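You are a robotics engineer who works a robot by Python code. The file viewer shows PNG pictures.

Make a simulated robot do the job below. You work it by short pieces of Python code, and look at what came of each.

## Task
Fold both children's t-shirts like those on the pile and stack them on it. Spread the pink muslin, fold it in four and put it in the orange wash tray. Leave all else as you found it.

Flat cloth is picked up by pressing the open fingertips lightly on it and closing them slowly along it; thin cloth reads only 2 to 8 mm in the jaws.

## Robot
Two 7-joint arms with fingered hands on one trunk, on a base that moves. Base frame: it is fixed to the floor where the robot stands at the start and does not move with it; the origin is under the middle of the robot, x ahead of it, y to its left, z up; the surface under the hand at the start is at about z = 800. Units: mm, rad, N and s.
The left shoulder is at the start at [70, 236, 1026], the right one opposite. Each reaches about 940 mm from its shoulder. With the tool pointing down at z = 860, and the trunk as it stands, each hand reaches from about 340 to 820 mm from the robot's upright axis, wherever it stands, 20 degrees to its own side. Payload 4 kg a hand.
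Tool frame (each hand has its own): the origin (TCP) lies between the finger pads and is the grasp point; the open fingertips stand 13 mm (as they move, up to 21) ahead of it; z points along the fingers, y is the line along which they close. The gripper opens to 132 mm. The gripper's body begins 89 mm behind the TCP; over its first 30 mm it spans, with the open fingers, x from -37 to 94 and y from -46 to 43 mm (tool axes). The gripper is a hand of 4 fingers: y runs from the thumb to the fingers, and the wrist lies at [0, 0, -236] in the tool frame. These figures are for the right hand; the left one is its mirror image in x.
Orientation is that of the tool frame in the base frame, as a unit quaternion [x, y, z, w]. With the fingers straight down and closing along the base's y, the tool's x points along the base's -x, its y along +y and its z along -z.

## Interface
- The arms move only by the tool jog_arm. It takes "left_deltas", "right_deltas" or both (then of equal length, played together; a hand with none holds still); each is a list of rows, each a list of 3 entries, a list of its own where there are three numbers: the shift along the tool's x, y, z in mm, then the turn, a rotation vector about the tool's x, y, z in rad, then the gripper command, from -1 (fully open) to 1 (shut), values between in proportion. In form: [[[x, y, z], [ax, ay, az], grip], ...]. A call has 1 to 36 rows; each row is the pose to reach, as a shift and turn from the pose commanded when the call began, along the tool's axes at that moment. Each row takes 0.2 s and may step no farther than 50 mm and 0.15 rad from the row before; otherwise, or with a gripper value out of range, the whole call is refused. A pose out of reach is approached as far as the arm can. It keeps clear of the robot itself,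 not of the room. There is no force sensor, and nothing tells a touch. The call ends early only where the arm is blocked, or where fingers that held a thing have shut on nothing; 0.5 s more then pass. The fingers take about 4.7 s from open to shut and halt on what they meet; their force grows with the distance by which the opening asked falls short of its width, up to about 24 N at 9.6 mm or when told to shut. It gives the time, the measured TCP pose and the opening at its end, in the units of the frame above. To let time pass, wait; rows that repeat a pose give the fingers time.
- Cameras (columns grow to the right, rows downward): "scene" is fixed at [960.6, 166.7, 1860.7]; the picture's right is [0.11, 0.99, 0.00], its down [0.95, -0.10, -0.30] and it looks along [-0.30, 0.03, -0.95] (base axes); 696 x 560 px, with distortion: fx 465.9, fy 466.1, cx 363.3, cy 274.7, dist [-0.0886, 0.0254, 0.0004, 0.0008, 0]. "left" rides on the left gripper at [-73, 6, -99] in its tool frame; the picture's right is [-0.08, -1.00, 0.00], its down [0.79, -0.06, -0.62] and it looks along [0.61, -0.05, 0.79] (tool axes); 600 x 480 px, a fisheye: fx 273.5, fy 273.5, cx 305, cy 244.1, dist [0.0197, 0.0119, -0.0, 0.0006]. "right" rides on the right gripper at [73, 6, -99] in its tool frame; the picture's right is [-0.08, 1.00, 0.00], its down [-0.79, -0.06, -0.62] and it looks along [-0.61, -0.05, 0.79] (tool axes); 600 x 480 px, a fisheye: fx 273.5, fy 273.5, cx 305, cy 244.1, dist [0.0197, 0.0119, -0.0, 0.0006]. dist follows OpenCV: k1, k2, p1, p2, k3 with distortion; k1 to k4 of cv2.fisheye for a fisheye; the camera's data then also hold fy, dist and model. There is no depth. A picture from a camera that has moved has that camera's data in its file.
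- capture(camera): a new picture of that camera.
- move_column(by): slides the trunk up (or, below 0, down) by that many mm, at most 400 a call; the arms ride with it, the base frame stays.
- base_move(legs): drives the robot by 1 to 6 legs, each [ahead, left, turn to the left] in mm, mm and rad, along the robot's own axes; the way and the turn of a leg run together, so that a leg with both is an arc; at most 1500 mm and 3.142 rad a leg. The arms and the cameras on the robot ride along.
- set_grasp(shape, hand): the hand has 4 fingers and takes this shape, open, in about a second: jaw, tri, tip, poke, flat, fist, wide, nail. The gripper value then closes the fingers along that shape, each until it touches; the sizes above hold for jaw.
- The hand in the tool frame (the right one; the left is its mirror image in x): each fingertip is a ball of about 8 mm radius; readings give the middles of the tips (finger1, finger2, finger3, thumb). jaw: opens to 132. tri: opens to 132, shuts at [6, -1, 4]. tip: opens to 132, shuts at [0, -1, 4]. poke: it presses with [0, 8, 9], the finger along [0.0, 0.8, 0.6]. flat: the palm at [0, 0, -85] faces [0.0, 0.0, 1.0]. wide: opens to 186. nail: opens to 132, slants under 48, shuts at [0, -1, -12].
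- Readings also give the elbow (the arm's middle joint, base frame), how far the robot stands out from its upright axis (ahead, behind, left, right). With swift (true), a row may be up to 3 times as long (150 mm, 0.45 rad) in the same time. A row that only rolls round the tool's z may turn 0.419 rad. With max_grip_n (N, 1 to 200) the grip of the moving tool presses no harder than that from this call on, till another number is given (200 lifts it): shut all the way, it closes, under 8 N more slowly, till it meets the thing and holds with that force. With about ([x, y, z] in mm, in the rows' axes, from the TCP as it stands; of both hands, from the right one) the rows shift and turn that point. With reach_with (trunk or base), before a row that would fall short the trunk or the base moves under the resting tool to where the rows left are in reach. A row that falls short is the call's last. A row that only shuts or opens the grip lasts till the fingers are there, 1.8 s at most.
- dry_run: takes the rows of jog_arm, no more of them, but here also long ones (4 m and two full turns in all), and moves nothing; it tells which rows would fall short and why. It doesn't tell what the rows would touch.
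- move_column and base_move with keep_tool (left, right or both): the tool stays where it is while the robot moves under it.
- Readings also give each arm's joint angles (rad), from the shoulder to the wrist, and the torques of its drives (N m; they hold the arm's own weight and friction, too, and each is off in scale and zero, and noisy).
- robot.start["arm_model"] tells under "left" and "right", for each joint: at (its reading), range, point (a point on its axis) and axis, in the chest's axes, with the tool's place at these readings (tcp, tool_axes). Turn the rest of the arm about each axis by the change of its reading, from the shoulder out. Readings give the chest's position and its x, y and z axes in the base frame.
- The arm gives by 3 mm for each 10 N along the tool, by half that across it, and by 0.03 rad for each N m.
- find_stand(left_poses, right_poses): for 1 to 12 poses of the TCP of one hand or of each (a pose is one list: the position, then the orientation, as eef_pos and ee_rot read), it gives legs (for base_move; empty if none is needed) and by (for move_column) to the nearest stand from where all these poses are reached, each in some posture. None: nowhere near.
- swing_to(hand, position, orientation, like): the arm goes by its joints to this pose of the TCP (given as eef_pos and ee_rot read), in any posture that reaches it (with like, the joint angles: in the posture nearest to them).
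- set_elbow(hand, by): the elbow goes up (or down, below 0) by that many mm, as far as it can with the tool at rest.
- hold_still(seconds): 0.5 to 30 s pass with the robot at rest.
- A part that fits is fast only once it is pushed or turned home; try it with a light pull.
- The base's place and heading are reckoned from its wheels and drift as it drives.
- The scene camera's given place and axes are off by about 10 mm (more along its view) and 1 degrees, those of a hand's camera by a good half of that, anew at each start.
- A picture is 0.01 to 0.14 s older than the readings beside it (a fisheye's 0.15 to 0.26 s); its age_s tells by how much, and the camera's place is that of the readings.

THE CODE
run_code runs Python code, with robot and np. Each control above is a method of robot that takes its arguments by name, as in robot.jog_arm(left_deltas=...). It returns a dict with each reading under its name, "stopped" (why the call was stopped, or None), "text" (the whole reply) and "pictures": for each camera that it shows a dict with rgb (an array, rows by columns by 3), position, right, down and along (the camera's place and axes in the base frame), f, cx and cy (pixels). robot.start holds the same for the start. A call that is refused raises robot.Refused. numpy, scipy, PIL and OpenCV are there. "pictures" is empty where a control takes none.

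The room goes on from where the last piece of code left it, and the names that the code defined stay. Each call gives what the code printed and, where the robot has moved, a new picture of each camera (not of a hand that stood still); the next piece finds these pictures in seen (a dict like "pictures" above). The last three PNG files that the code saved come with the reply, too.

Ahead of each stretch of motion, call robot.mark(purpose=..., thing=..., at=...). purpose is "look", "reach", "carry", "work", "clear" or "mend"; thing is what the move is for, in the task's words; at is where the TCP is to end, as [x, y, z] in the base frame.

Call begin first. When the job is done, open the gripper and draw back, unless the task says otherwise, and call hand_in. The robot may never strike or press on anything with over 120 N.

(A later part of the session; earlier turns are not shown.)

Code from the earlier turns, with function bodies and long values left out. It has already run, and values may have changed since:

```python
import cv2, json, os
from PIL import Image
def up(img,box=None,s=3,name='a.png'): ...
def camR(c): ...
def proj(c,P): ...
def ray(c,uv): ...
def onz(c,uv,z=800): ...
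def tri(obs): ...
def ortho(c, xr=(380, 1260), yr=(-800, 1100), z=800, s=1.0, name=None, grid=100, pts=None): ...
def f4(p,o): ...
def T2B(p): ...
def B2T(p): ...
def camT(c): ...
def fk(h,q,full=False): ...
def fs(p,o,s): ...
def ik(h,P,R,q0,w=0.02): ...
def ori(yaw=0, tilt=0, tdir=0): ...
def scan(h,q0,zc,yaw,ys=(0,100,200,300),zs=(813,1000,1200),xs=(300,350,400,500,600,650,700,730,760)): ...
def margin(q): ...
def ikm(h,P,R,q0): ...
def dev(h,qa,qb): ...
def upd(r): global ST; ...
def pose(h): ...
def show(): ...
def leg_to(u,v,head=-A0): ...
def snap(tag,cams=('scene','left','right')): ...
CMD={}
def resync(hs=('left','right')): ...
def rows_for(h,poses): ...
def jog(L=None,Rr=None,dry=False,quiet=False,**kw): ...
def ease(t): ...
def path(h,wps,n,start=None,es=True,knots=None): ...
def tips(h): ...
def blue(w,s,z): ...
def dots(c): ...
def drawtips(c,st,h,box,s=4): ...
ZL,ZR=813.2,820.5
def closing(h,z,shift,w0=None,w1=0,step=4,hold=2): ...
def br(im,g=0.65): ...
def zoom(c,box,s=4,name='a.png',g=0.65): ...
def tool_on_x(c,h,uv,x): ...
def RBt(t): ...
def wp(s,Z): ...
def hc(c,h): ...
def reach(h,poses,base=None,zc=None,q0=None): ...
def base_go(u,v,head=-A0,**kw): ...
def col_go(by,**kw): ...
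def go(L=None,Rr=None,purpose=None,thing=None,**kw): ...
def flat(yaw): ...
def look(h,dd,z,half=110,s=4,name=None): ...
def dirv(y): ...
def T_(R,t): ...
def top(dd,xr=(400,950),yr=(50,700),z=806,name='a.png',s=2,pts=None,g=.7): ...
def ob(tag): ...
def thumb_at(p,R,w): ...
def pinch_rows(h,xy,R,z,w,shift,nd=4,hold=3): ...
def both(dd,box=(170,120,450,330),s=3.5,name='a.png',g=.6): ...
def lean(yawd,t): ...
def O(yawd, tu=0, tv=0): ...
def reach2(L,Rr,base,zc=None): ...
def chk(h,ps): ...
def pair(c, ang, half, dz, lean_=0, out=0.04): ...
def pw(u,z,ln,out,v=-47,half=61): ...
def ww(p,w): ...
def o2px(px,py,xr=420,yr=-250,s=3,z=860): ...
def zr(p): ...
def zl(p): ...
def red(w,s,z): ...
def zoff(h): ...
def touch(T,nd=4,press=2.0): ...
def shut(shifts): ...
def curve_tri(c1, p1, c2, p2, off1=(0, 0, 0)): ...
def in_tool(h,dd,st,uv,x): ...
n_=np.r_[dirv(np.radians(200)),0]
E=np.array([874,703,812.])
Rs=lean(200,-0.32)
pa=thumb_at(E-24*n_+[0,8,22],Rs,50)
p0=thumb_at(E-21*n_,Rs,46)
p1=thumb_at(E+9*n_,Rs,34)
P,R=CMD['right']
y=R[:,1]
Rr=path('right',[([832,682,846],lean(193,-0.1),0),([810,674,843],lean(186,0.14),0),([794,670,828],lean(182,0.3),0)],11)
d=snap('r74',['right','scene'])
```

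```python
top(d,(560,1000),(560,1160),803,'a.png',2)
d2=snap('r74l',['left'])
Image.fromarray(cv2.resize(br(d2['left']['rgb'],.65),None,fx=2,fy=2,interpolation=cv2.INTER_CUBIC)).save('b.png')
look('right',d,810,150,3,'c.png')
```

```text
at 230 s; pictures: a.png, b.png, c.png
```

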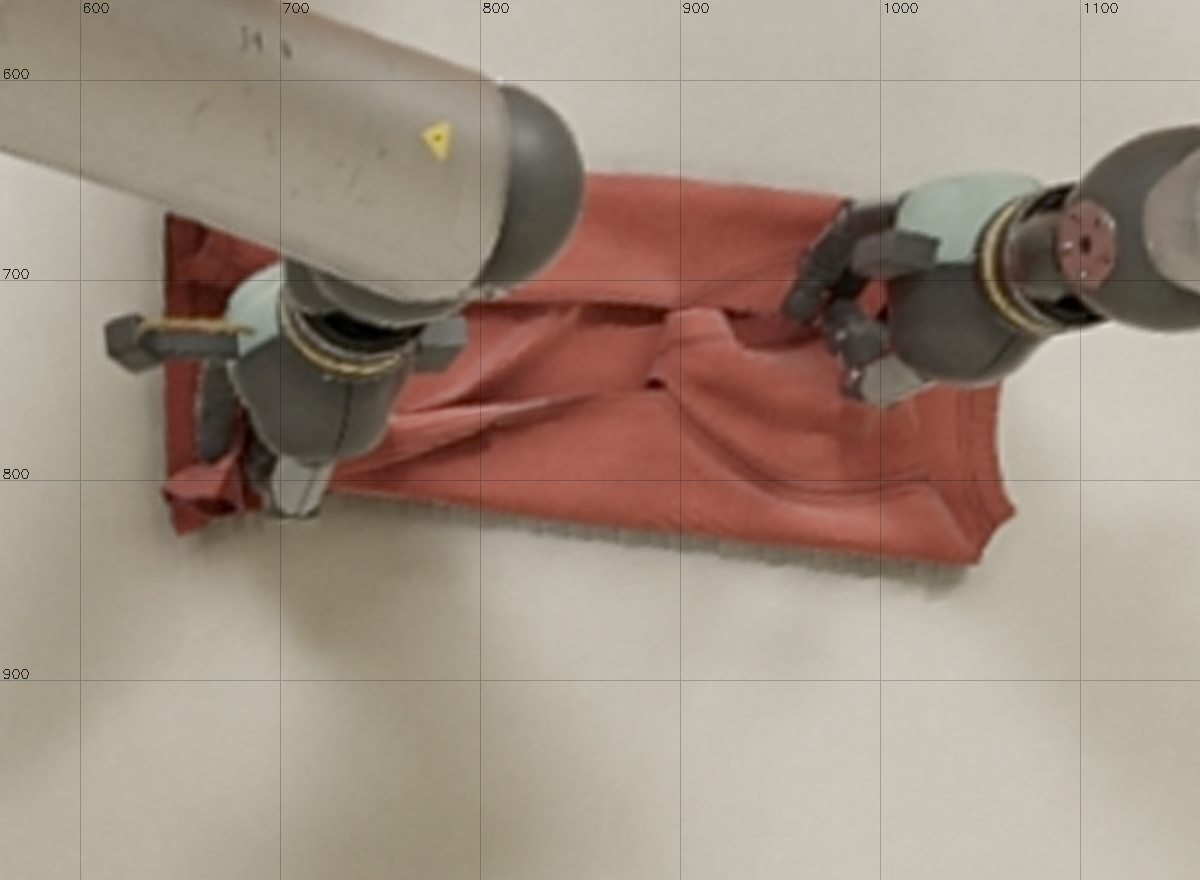

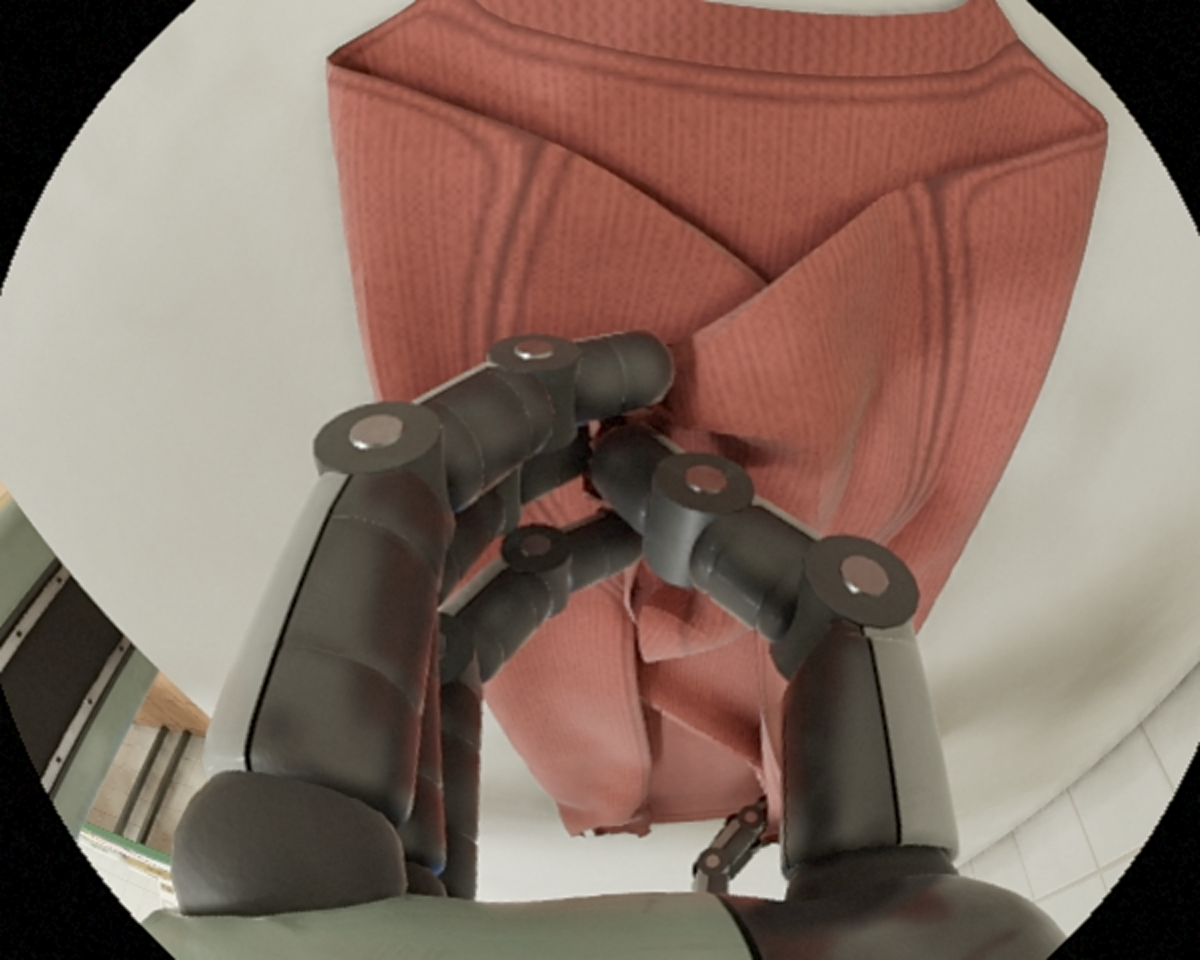

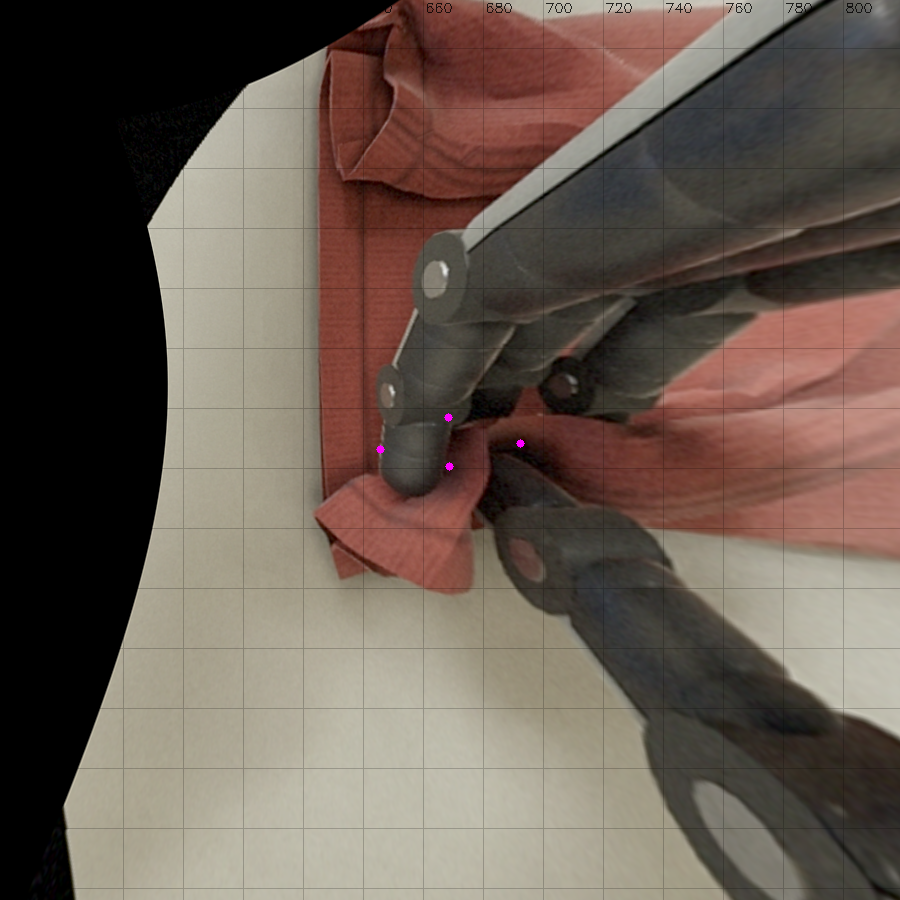

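```python
R3=lean(182,0.3)
Rr=path('right',[([808,672,828],R3,0)],4)
th0=np.array([808,672,828])+R3@np.array([0,-10,4]); print(th0)
s0=Rr[-1]
Rr+=path('right',[thumb_at(th0+[0,0,2],lean(182,0.15),22)],5,start=s0,es=False)
Rr+=path('right',[thumb_at([795,662,828],lean(184,0.0),30),thumb_at([765,656,825],lean(184,-0.1),34),thumb_at([748,654,850],lean(180,-0.05),36),([725,650,895],O(165),36)],14,start=Rr[-1])
RL=flat(np.radians(167)); PL=CMD['left'][0].copy(); yl=RL[:,1]
L=[(PL,RL,0)]*4
L+=path('left',[(PL+yl*11+[0,0,1],RL,24)],5,es=False)
L+=path('left',[(PL+yl*32+[0,0,1],RL,28),(PL+yl*52+[0,0,3],RL,30),(PL+yl*56+[0,-5,30],RL,34),([700,930,905],O(160),36)],14,start=L[-1])
r=go(L,Rr,'clear','red t-shirt')
d=snap('r75')
top(d,(560,1000),(560,1160),803,'a.png',2)
Image.fromarray(cv2.resize(br(d['right']['rgb'],.65),None,fx=2,fy=2,interpolation=cv2.INTER_CUBIC)).save('b.png')
Image.fromarray(cv2.resize(br(d['left']['rgb'],.65),None,fx=2,fy=2,interpolation=cv2.INTER_CUBIC)).save('c.png')
```

```text
[818.72890597 672.37466165 827.13385611]
left [701.2 928.6 904.8] off [ 1.2 -1.4 -0.2] [-0.003  0.003 -0.   ] w 34.6 q [ 1.92  0.58 -2.    2.22 -1.21  0.1  -0.32] tq [15.4 -0.6  8.8 -2.   0.   0.1 -0.1]
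right [725.3 649.  895.3] off [ 0.3 -1.   0.3] [ 0.004 -0.001  0.001] w 35.0 q [ 1.92  0.57 -2.05  2.14 -1.18  0.1   0.2 ] tq [16.8 -1.5  7.2 -0.9  0.1  0.  -0.1]
at 236 s; pictures: scene, right, left, a.png, b.png, c.png
```

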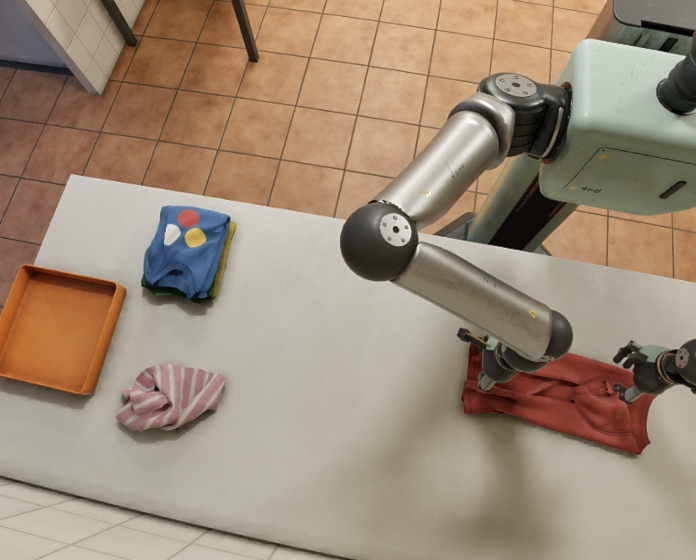

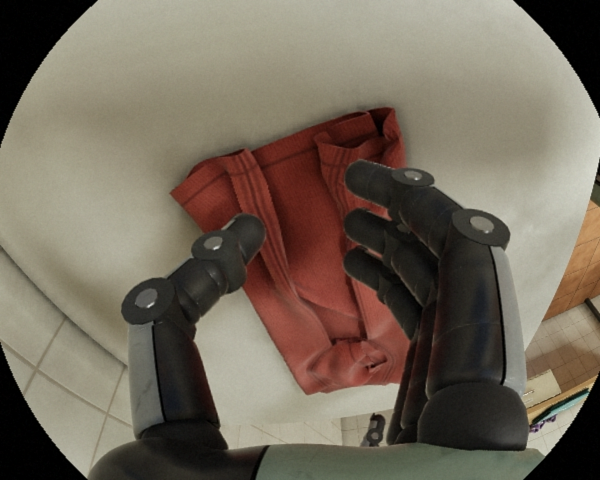

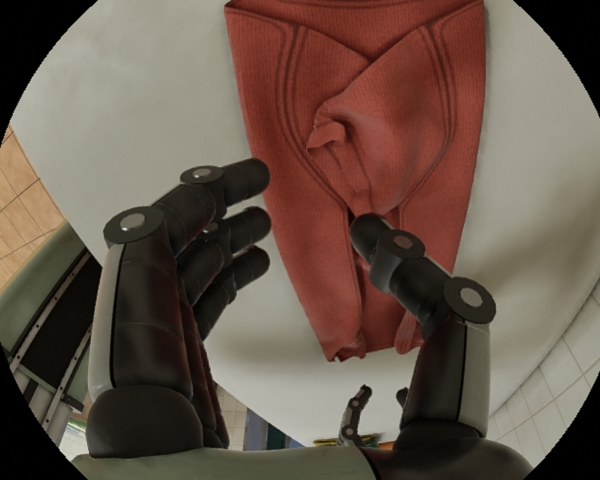

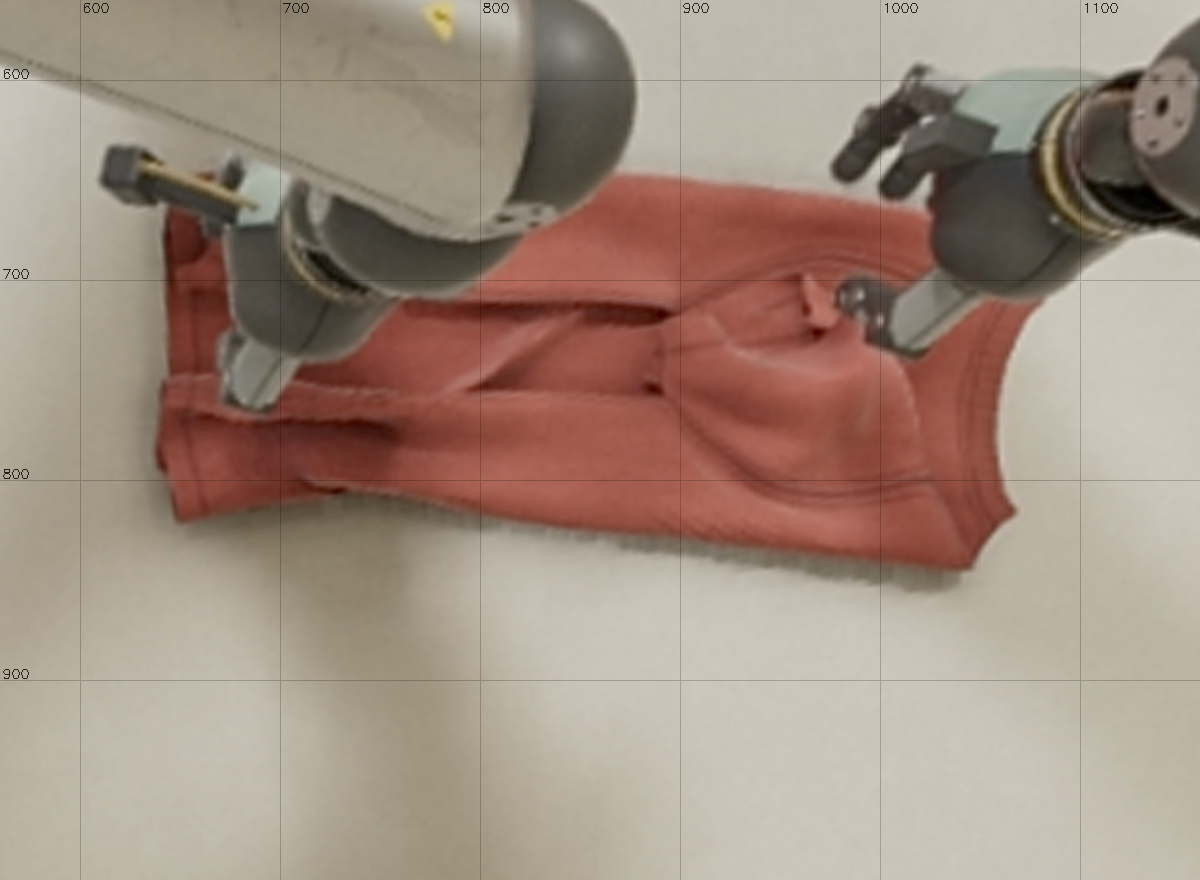

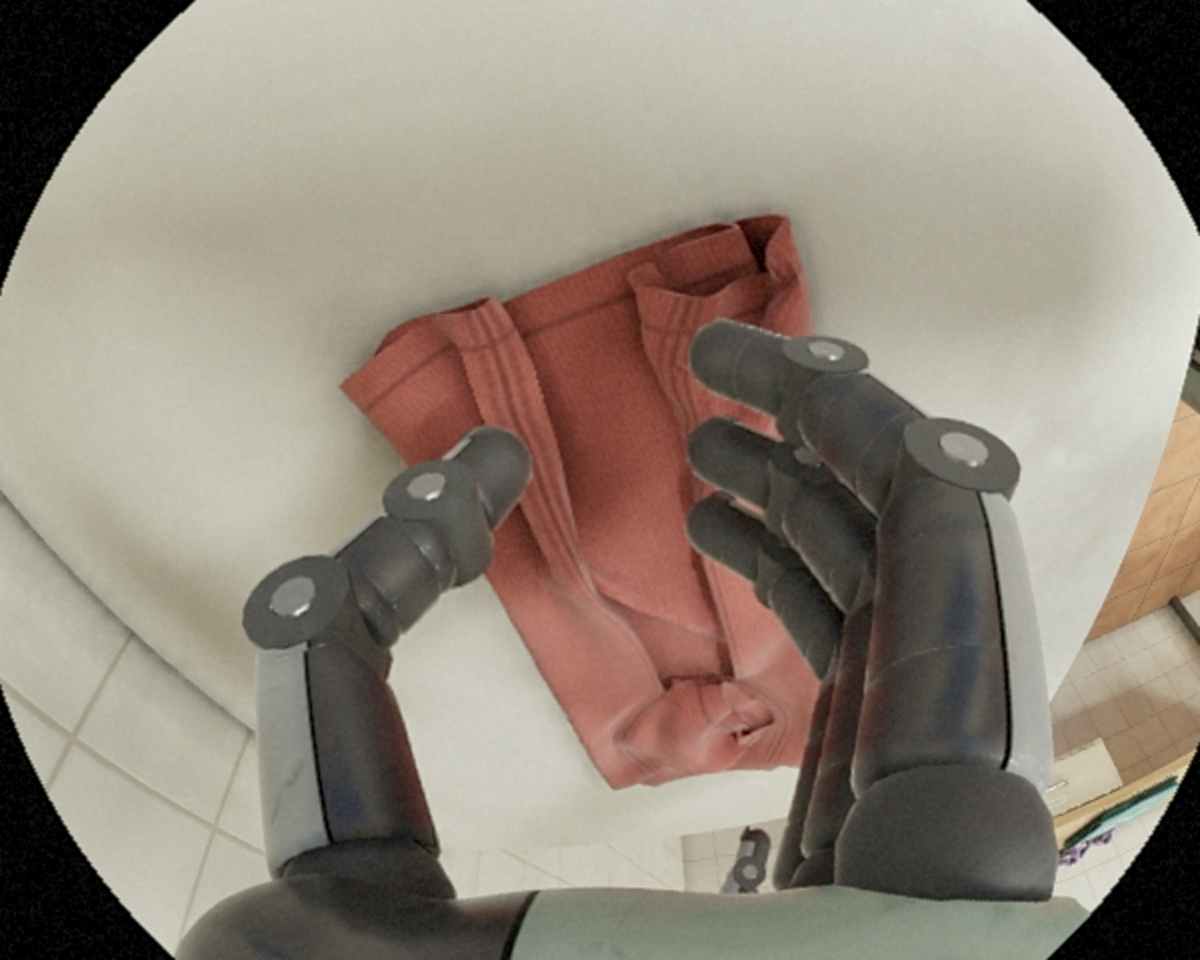

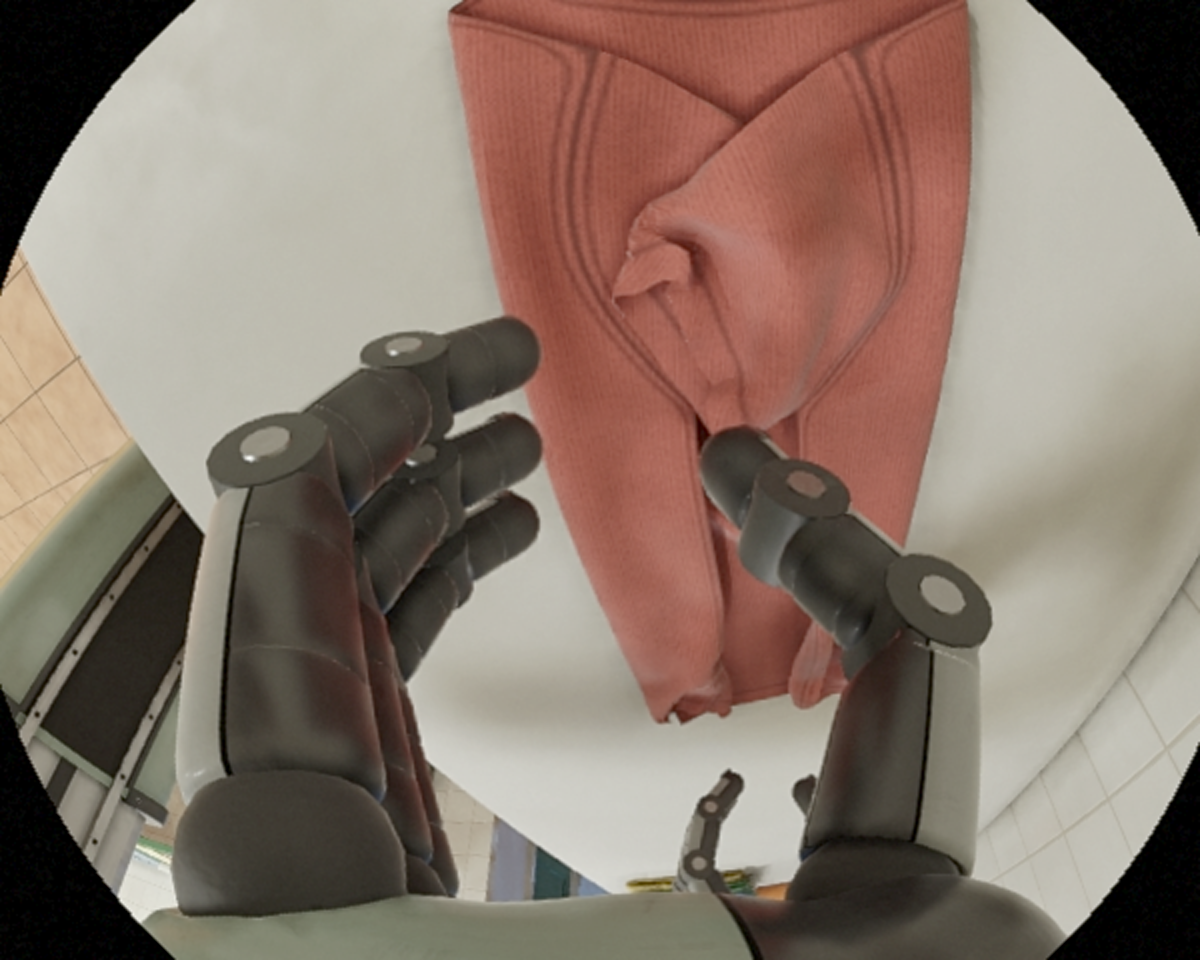

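```python
look('right',d,812,130,3.5,'a.png')
gL=([805,662,ZL],O(100,0.04),36); gR=([682,658,ZR],O(80,-0.04),36)
for b in [(295,795),(295,760)]:
    print(b); reach2([([805,662,900],O(110),36),gL],[([682,658,900],O(110),36),gR],b)
eL=([827,992,ZL+22],O(93,0.04,0.13),0); eR=([704,1006,ZR+22],O(74,-0.04,0.1),0)
for b in [(295,795),(295,860),(270,890),(250,910)]:
    print(b); reach2([([812,850,ZL+150],O(97,0.04),0),eL],[([689,855,ZR+150],O(77,-0.04),0),eR],b)
```

```text
(295, 795)
 left e0.0 m0.13 j7 -1.3 right e0.0 m0.25 j7 1.3 gap 92.0
 left e0.0 m0.09 j7 -1.6 right e0.0 m0.32 j7 1.8 gap 100.0
(295, 760)
 left e0.0 m0.24 j7 -1.3 right e0.0 m0.29 j7 1.4 gap 97.0
 left e0.0 m0.21 j7 -1.6 right e0.0 m0.36 j7 1.8 gap 106.0
(295, 795)
 left e0.0 m0.37 j7 -1.6 right e0.0 m0.40 j7 2.2 gap 118.0
 left e0.0 m0.38 j7 -2.1 right e29.4 m0.02 j7 1.9 gap 122.0
(295, 860)
 left e0.0 m0.38 j7 -1.5 right e0.0 m0.40 j7 2.1 gap 114.0
 left e0.0 m0.40 j7 -2.0 right e0.0 m0.03 j7 2.1 gap 125.0
(270, 890)
 left e0.0 m0.34 j7 -1.6 right e0.0 m0.39 j7 2.0 gap 106.0
 left e0.0 m0.41 j7 -2.0 right e0.0 m0.11 j7 2.0 gap 118.0
(250, 910)
 left e0.0 m0.25 j7 -1.6 right e0.0 m0.38 j7 1.9 gap 96.0
 left e0.0 m0.41 j7 -2.0 right e0.0 m0.17 j7 2.0 gap 111.0
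at 236 s; pictures: a.png
```

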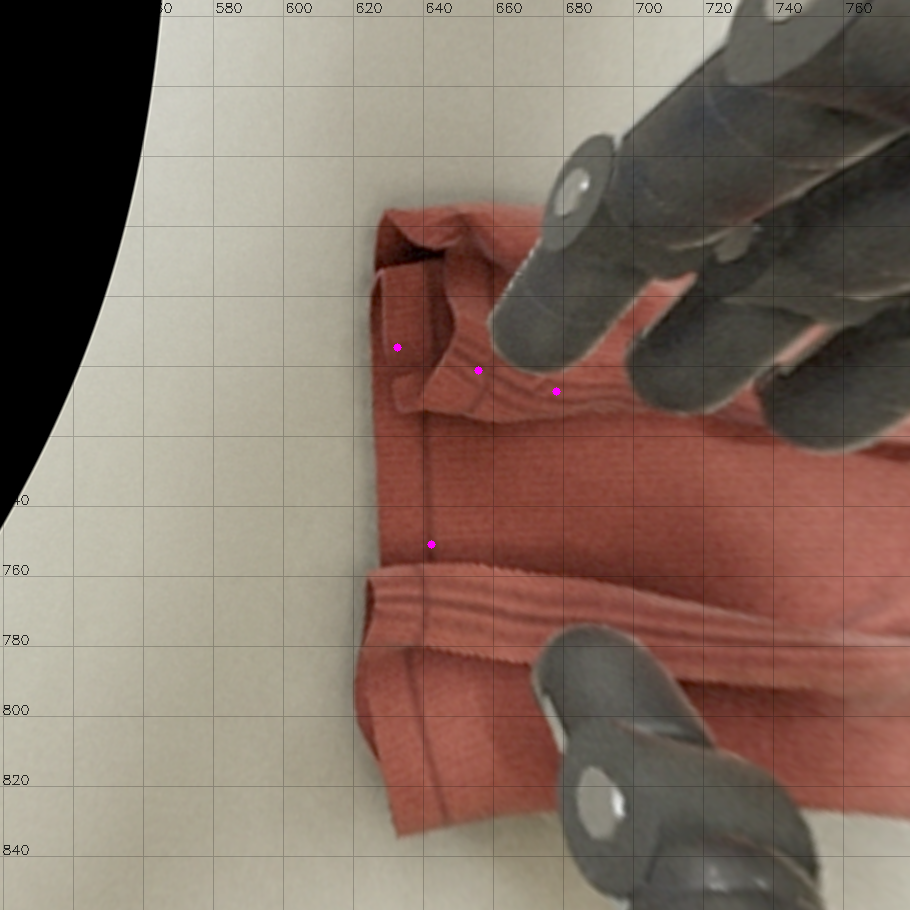

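```python
L=path('left',[([790,820,915],O(130,0.03),36),([806,664,866],O(98,0.04),36)],16)
Rr=path('right',[([690,652,895],O(120,-0.03),36),([684,662,870],O(82,-0.04),36)],16)
r=go(L,Rr,'reach','red t-shirt')
d=snap('r76')
look('right',d,814,110,4,'a.png'); look('left',d,808,110,4,'b.png')
```

```text
left [807.3 663.7 864.3] off [ 1.3 -0.3 -1.7] [ 0.004 -0.002  0.002] w 34.6 q [ 1.82 -0.28 -2.12  1.2  -1.06  0.47 -1.47] tq [18.8  2.5  7.6 -5.4 -0.1  0.3 -0. ]
right [684.4 661.6 869.7] off [ 0.4 -0.4 -0.3] [0.001 0.004 0.002] w 35.0 q [ 1.8   0.56 -1.98  2.26 -1.24 -0.07  1.8 ] tq [16.3 -1.2  7.  -0.   0.1 -0.   0. ]
at 240 s; pictures: scene, right, left, a.png, b.png
```

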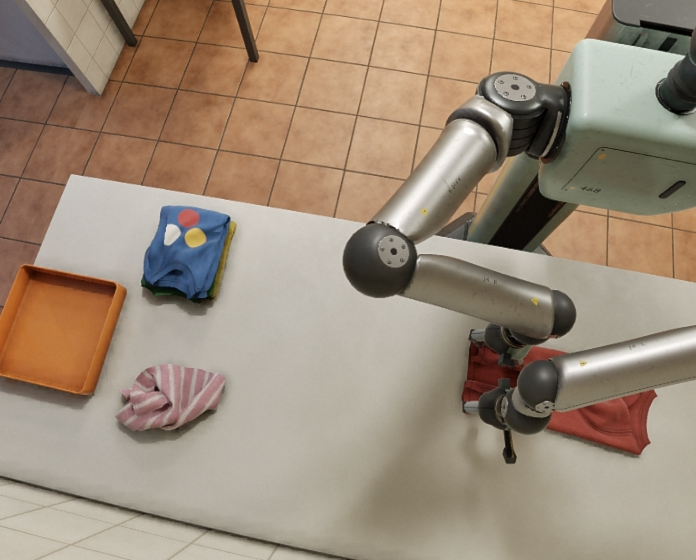

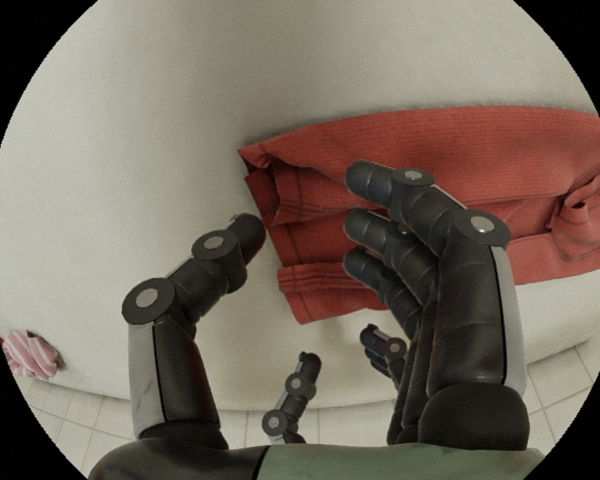

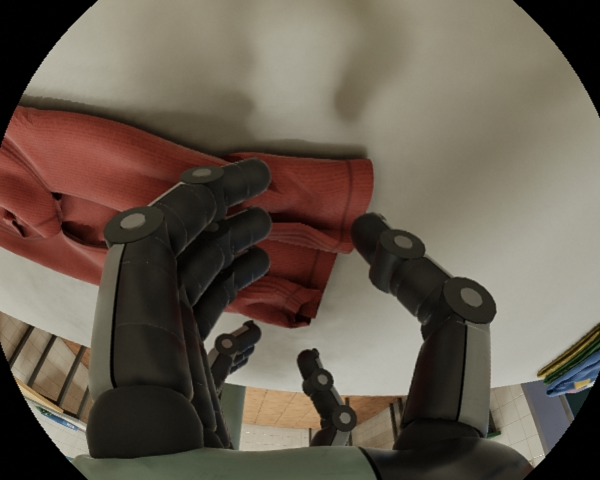

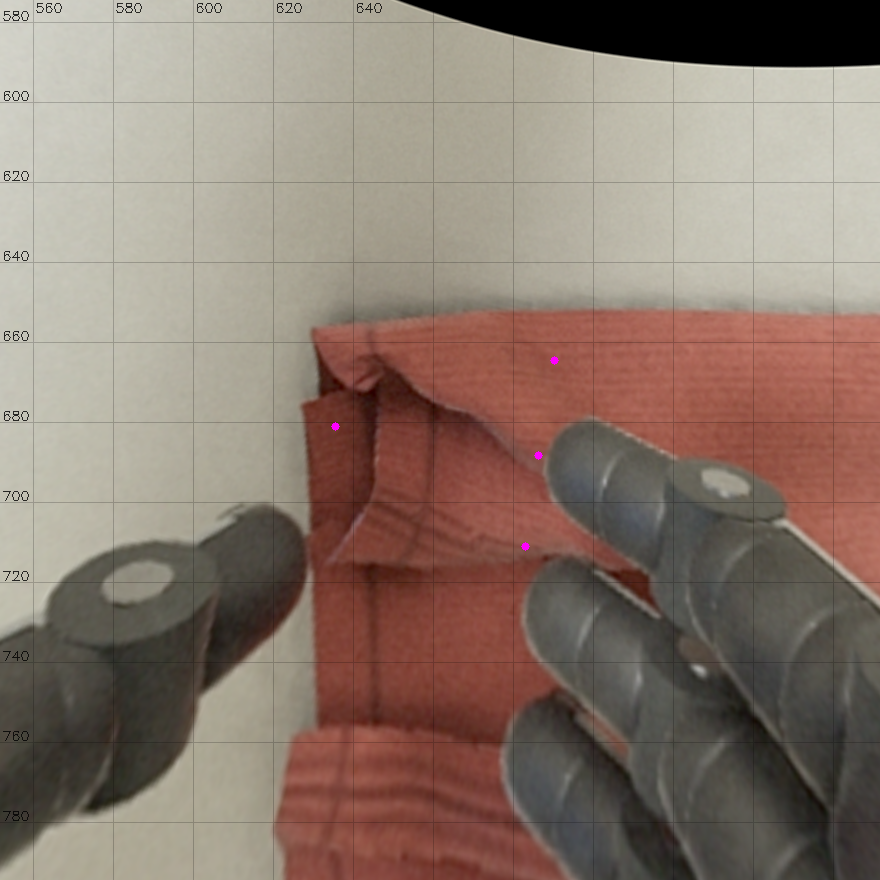

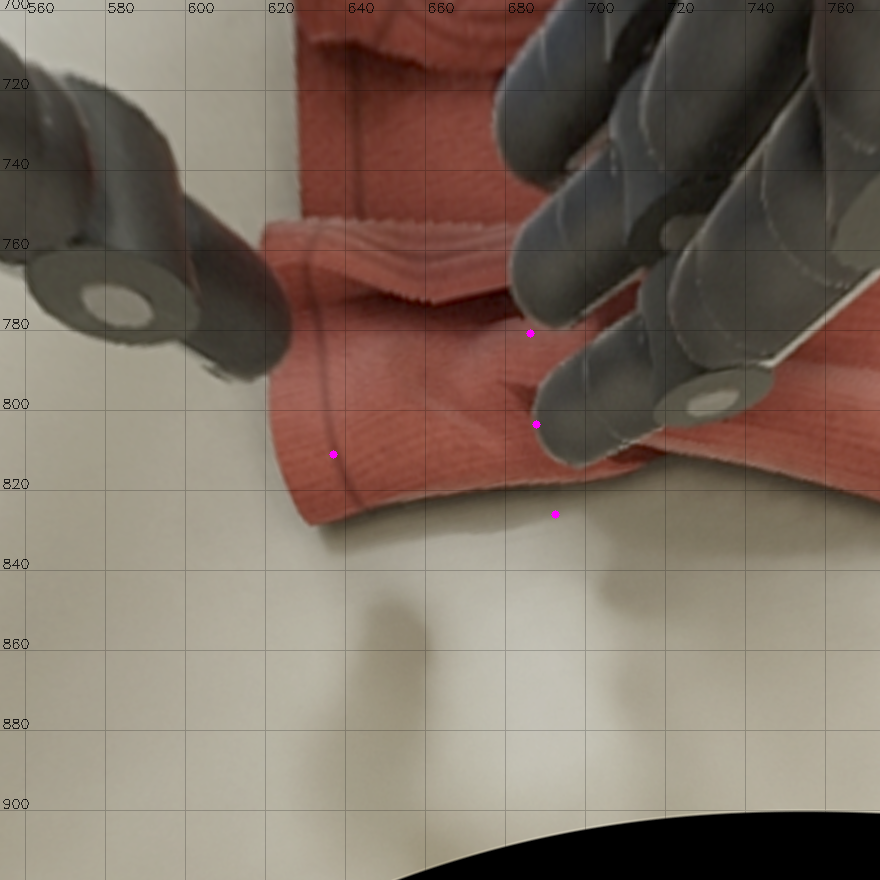

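```python
touch({'left':(800,665,O(98,0.04),40,ZL+2.5),'right':(682,665,O(82,-0.04),40,ZR+2.5)},nd=6,press=2.2)
shut({'left':17,'right':17})
d=snap('r77')
both(d,(170,110,450,350),3,'a.png')
```

```text
left [802.2 663.9 815.7] off [ 2.2 -1.1  0.5] [ 0.004 -0.002  0.002] w 38.0 q [ 1.69 -0.29 -2.11  1.14 -1.09  0.37 -1.52] tq [17.2  0.2  7.2 -4.   0.   0.2 -0.2]
right [682.2 664.7 821.9] off [ 0.2 -0.3  0.8] [0.001 0.002 0.   ] w 38.9 q [ 1.7   0.52 -2.04  2.2  -1.18 -0.18  1.76] tq [15.6 -0.4  6.4  1.1  0.1  0.3 -0.1]
press {'left': np.float64(2.2), 'right': np.float64(1.1)}
left [799.5 680.2 815.4] off [ 1.9 -1.6  0.2] [ 0.004 -0.002  0.002] w 5.9 q [ 1.7  -0.24 -2.1   1.22 -1.08  0.34 -1.5 ] tq [18.2  1.5  6.7 -3.7 -0.2  0.  -0.1]
right [684.8 681.2 822.2] off [ 0.5 -0.7  1.1] [0.001 0.002 0.   ] w 4.3 q [ 1.7   0.47 -2.02  2.17 -1.18 -0.16  1.79] tq [16.1 -0.5  6.6  0.8  0.4  0.  -0. ]
left [[-23.6, 4.0, 1.9], [0.3, 12.5, 4.8], [23.3, 6.5, 4.0], [-0.2, -5.3, -0.1]]
right [[22.9, 3.2, 3.0], [0.2, 11.4, 5.3], [-23.0, 4.4, 2.3], [0.0, -5.5, 1.4]]
at 245 s; pictures: scene, right, left, a.png
```

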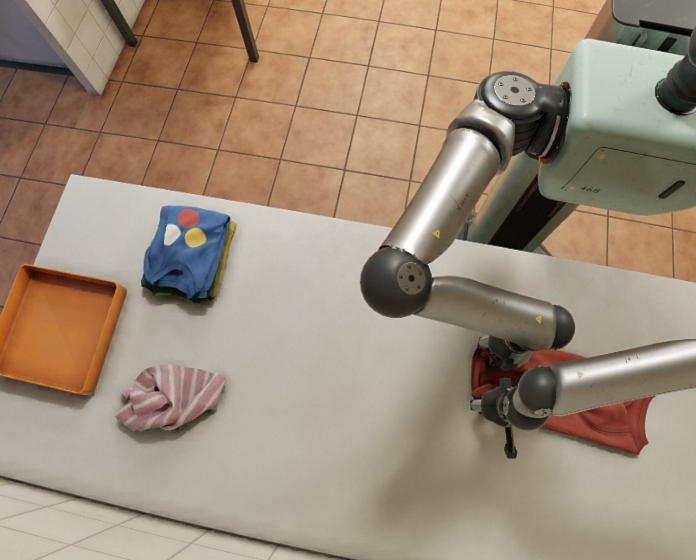

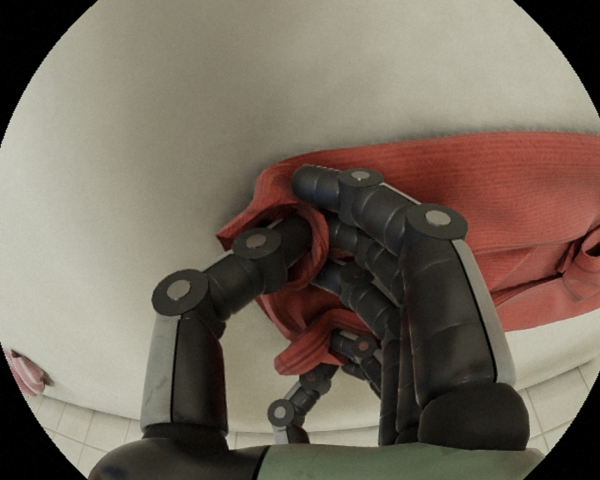

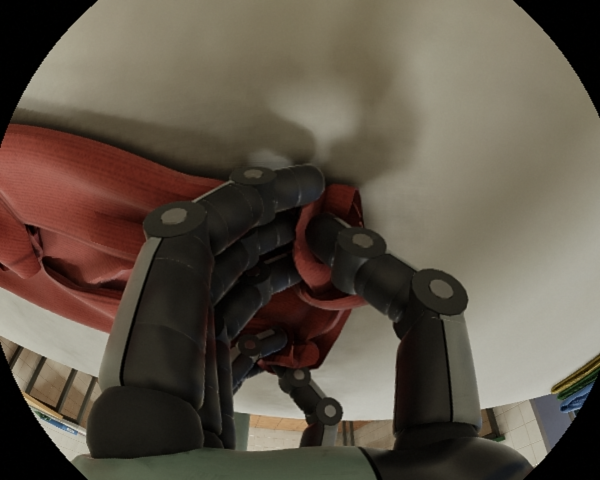

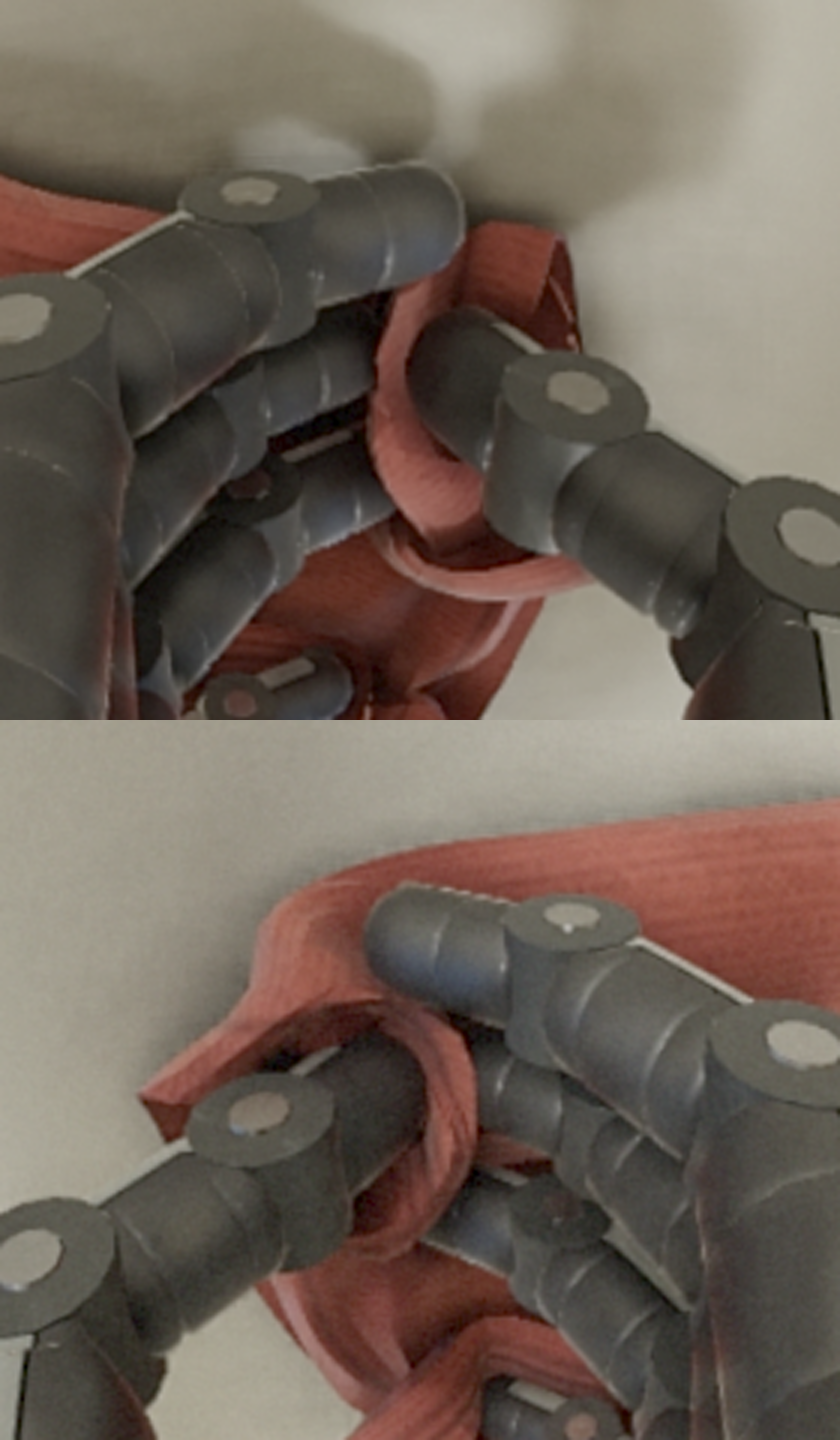

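```python
L=path('left',[([801,700,ZL+58],O(97,0.04),0),([805,752,ZL+118],O(95,0.04),0),([811,835,ZL+146],O(93,0.04,0.03),0)],14)
Rr=path('right',[([684,701,ZR+58],O(82,-0.04),0),([685,755,ZR+118],O(81,-0.04),0),([689,842,ZR+146],O(79,-0.04,0.03),0)],14)
r=go(L,Rr,'work','red t-shirt')
d=snap('r78')
top(d,(560,1000),(560,1160),803,'a.png',2)
```

```text
left [811.9 833.4 958.5] off [ 0.9 -1.6 -0.7] [-0.001  0.001  0.005] w 4.0 q [ 2.    0.25 -2.    1.68 -1.18  0.41 -1.66] tq [18.8  1.2  9.4 -4.5  0.1  0.1 -0.1]
right [689.5 841.3 966.4] off [ 0.5 -0.7 -0.1] [ 0.004 -0.003  0.003] w 2.3 q [ 2.03  0.03 -1.82  1.95 -1.22  0.3   2.1 ] tq [16.9  2.1  7.3 -2.6  0.   0.2 -0.1]
at 249 s; pictures: scene, right, left, a.png
```

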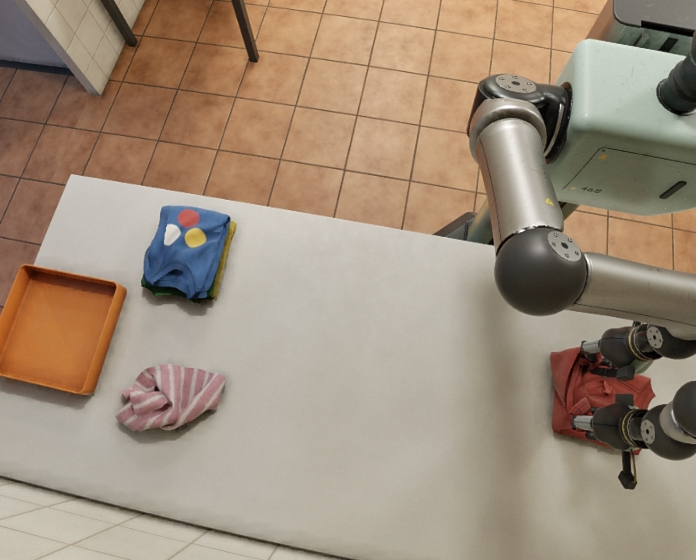

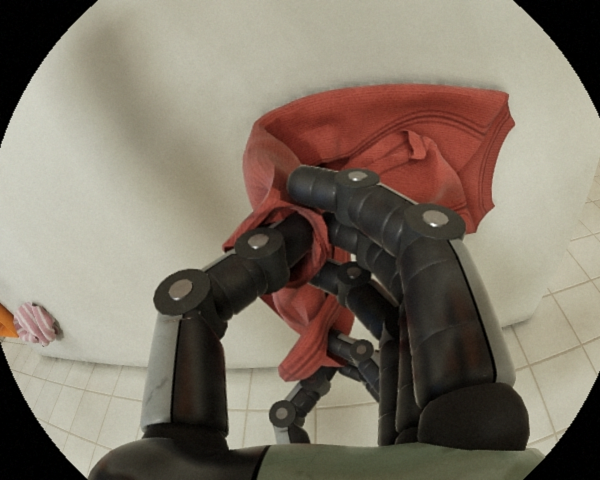

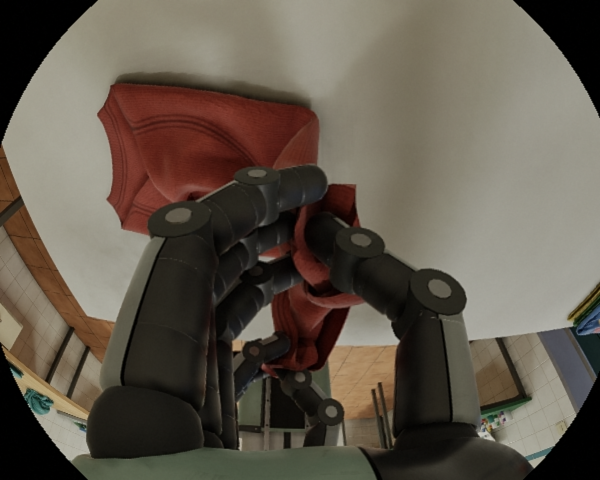

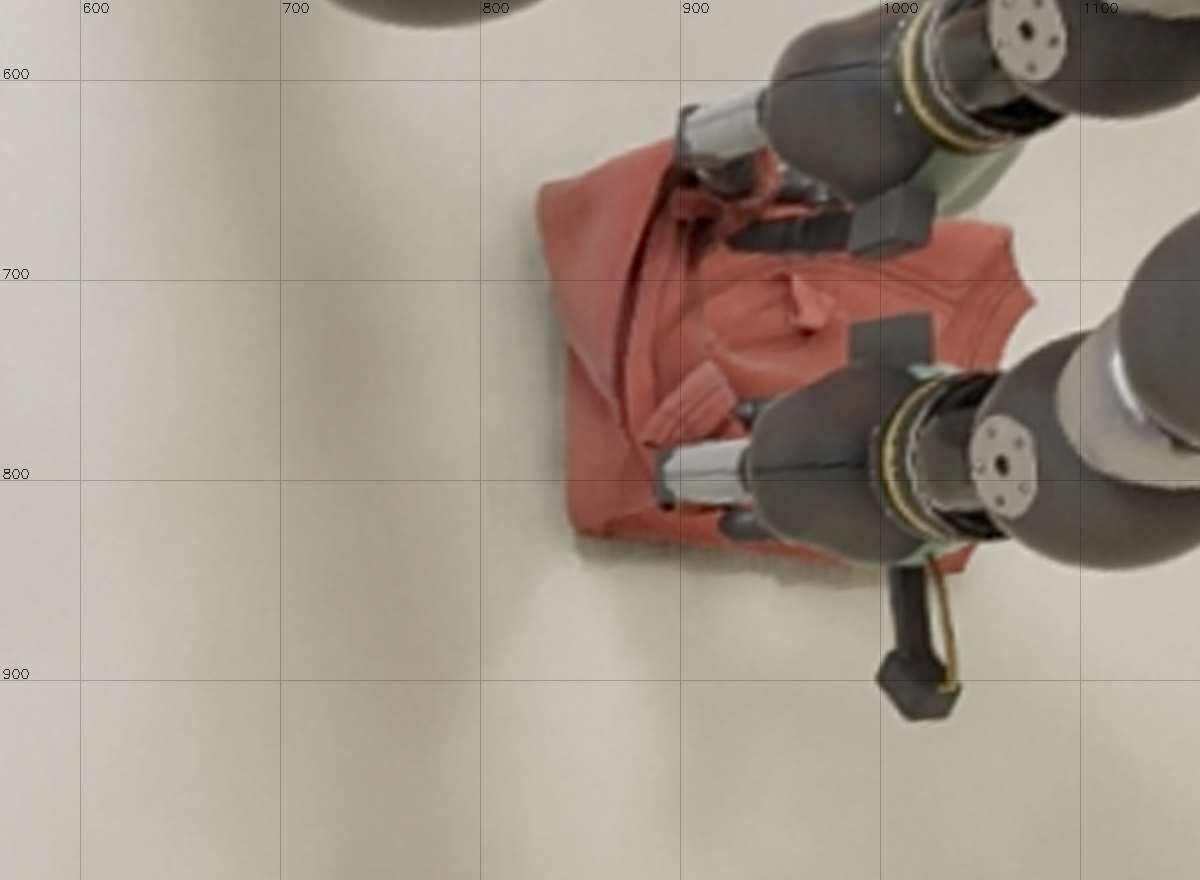

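```python
robot.mark(purpose='work',thing='red t-shirt',at=T2B([766,1000,840]).round(0).tolist())
r=base_go(258,900,keep_tool='both'); print(r['stopped']); show()
d=snap('r79',['left','right','scene'])
ortho({**hc(d['right'],'right'),'rgb':br(d['right']['rgb'])},xr=(600,900),yr=(780,1120),z=812,s=2.5,name='a.png',grid=20)
ortho({**hc(d['left'],'left'),'rgb':br(d['left']['rgb'])},xr=(600,900),yr=(780,1120),z=806,s=2.5,name='b.png',grid=20)
```

```text
base [257.5 896.1   0. ] 0.0
None
left T [813.4 829.4 958.5] w 4.0 q [ 1.95 -0.09 -2.02  1.26 -1.2   0.55 -1.72] z [-0.038 -0.029 -0.999] y [-0.058  0.998 -0.027]
right T [690.2 837.8 966.5] w 2.3 q [ 2.06  0.32 -1.92  2.08 -1.22  0.27  1.92] z [ 0.041 -0.03  -0.999] y [ 0.194  0.981 -0.021]
base [501.4, 786.1, -0.288] chest [505.7, 784.1, 1220.2] t 252.3
at 252 s; pictures: scene, right, left, a.png, b.png
```

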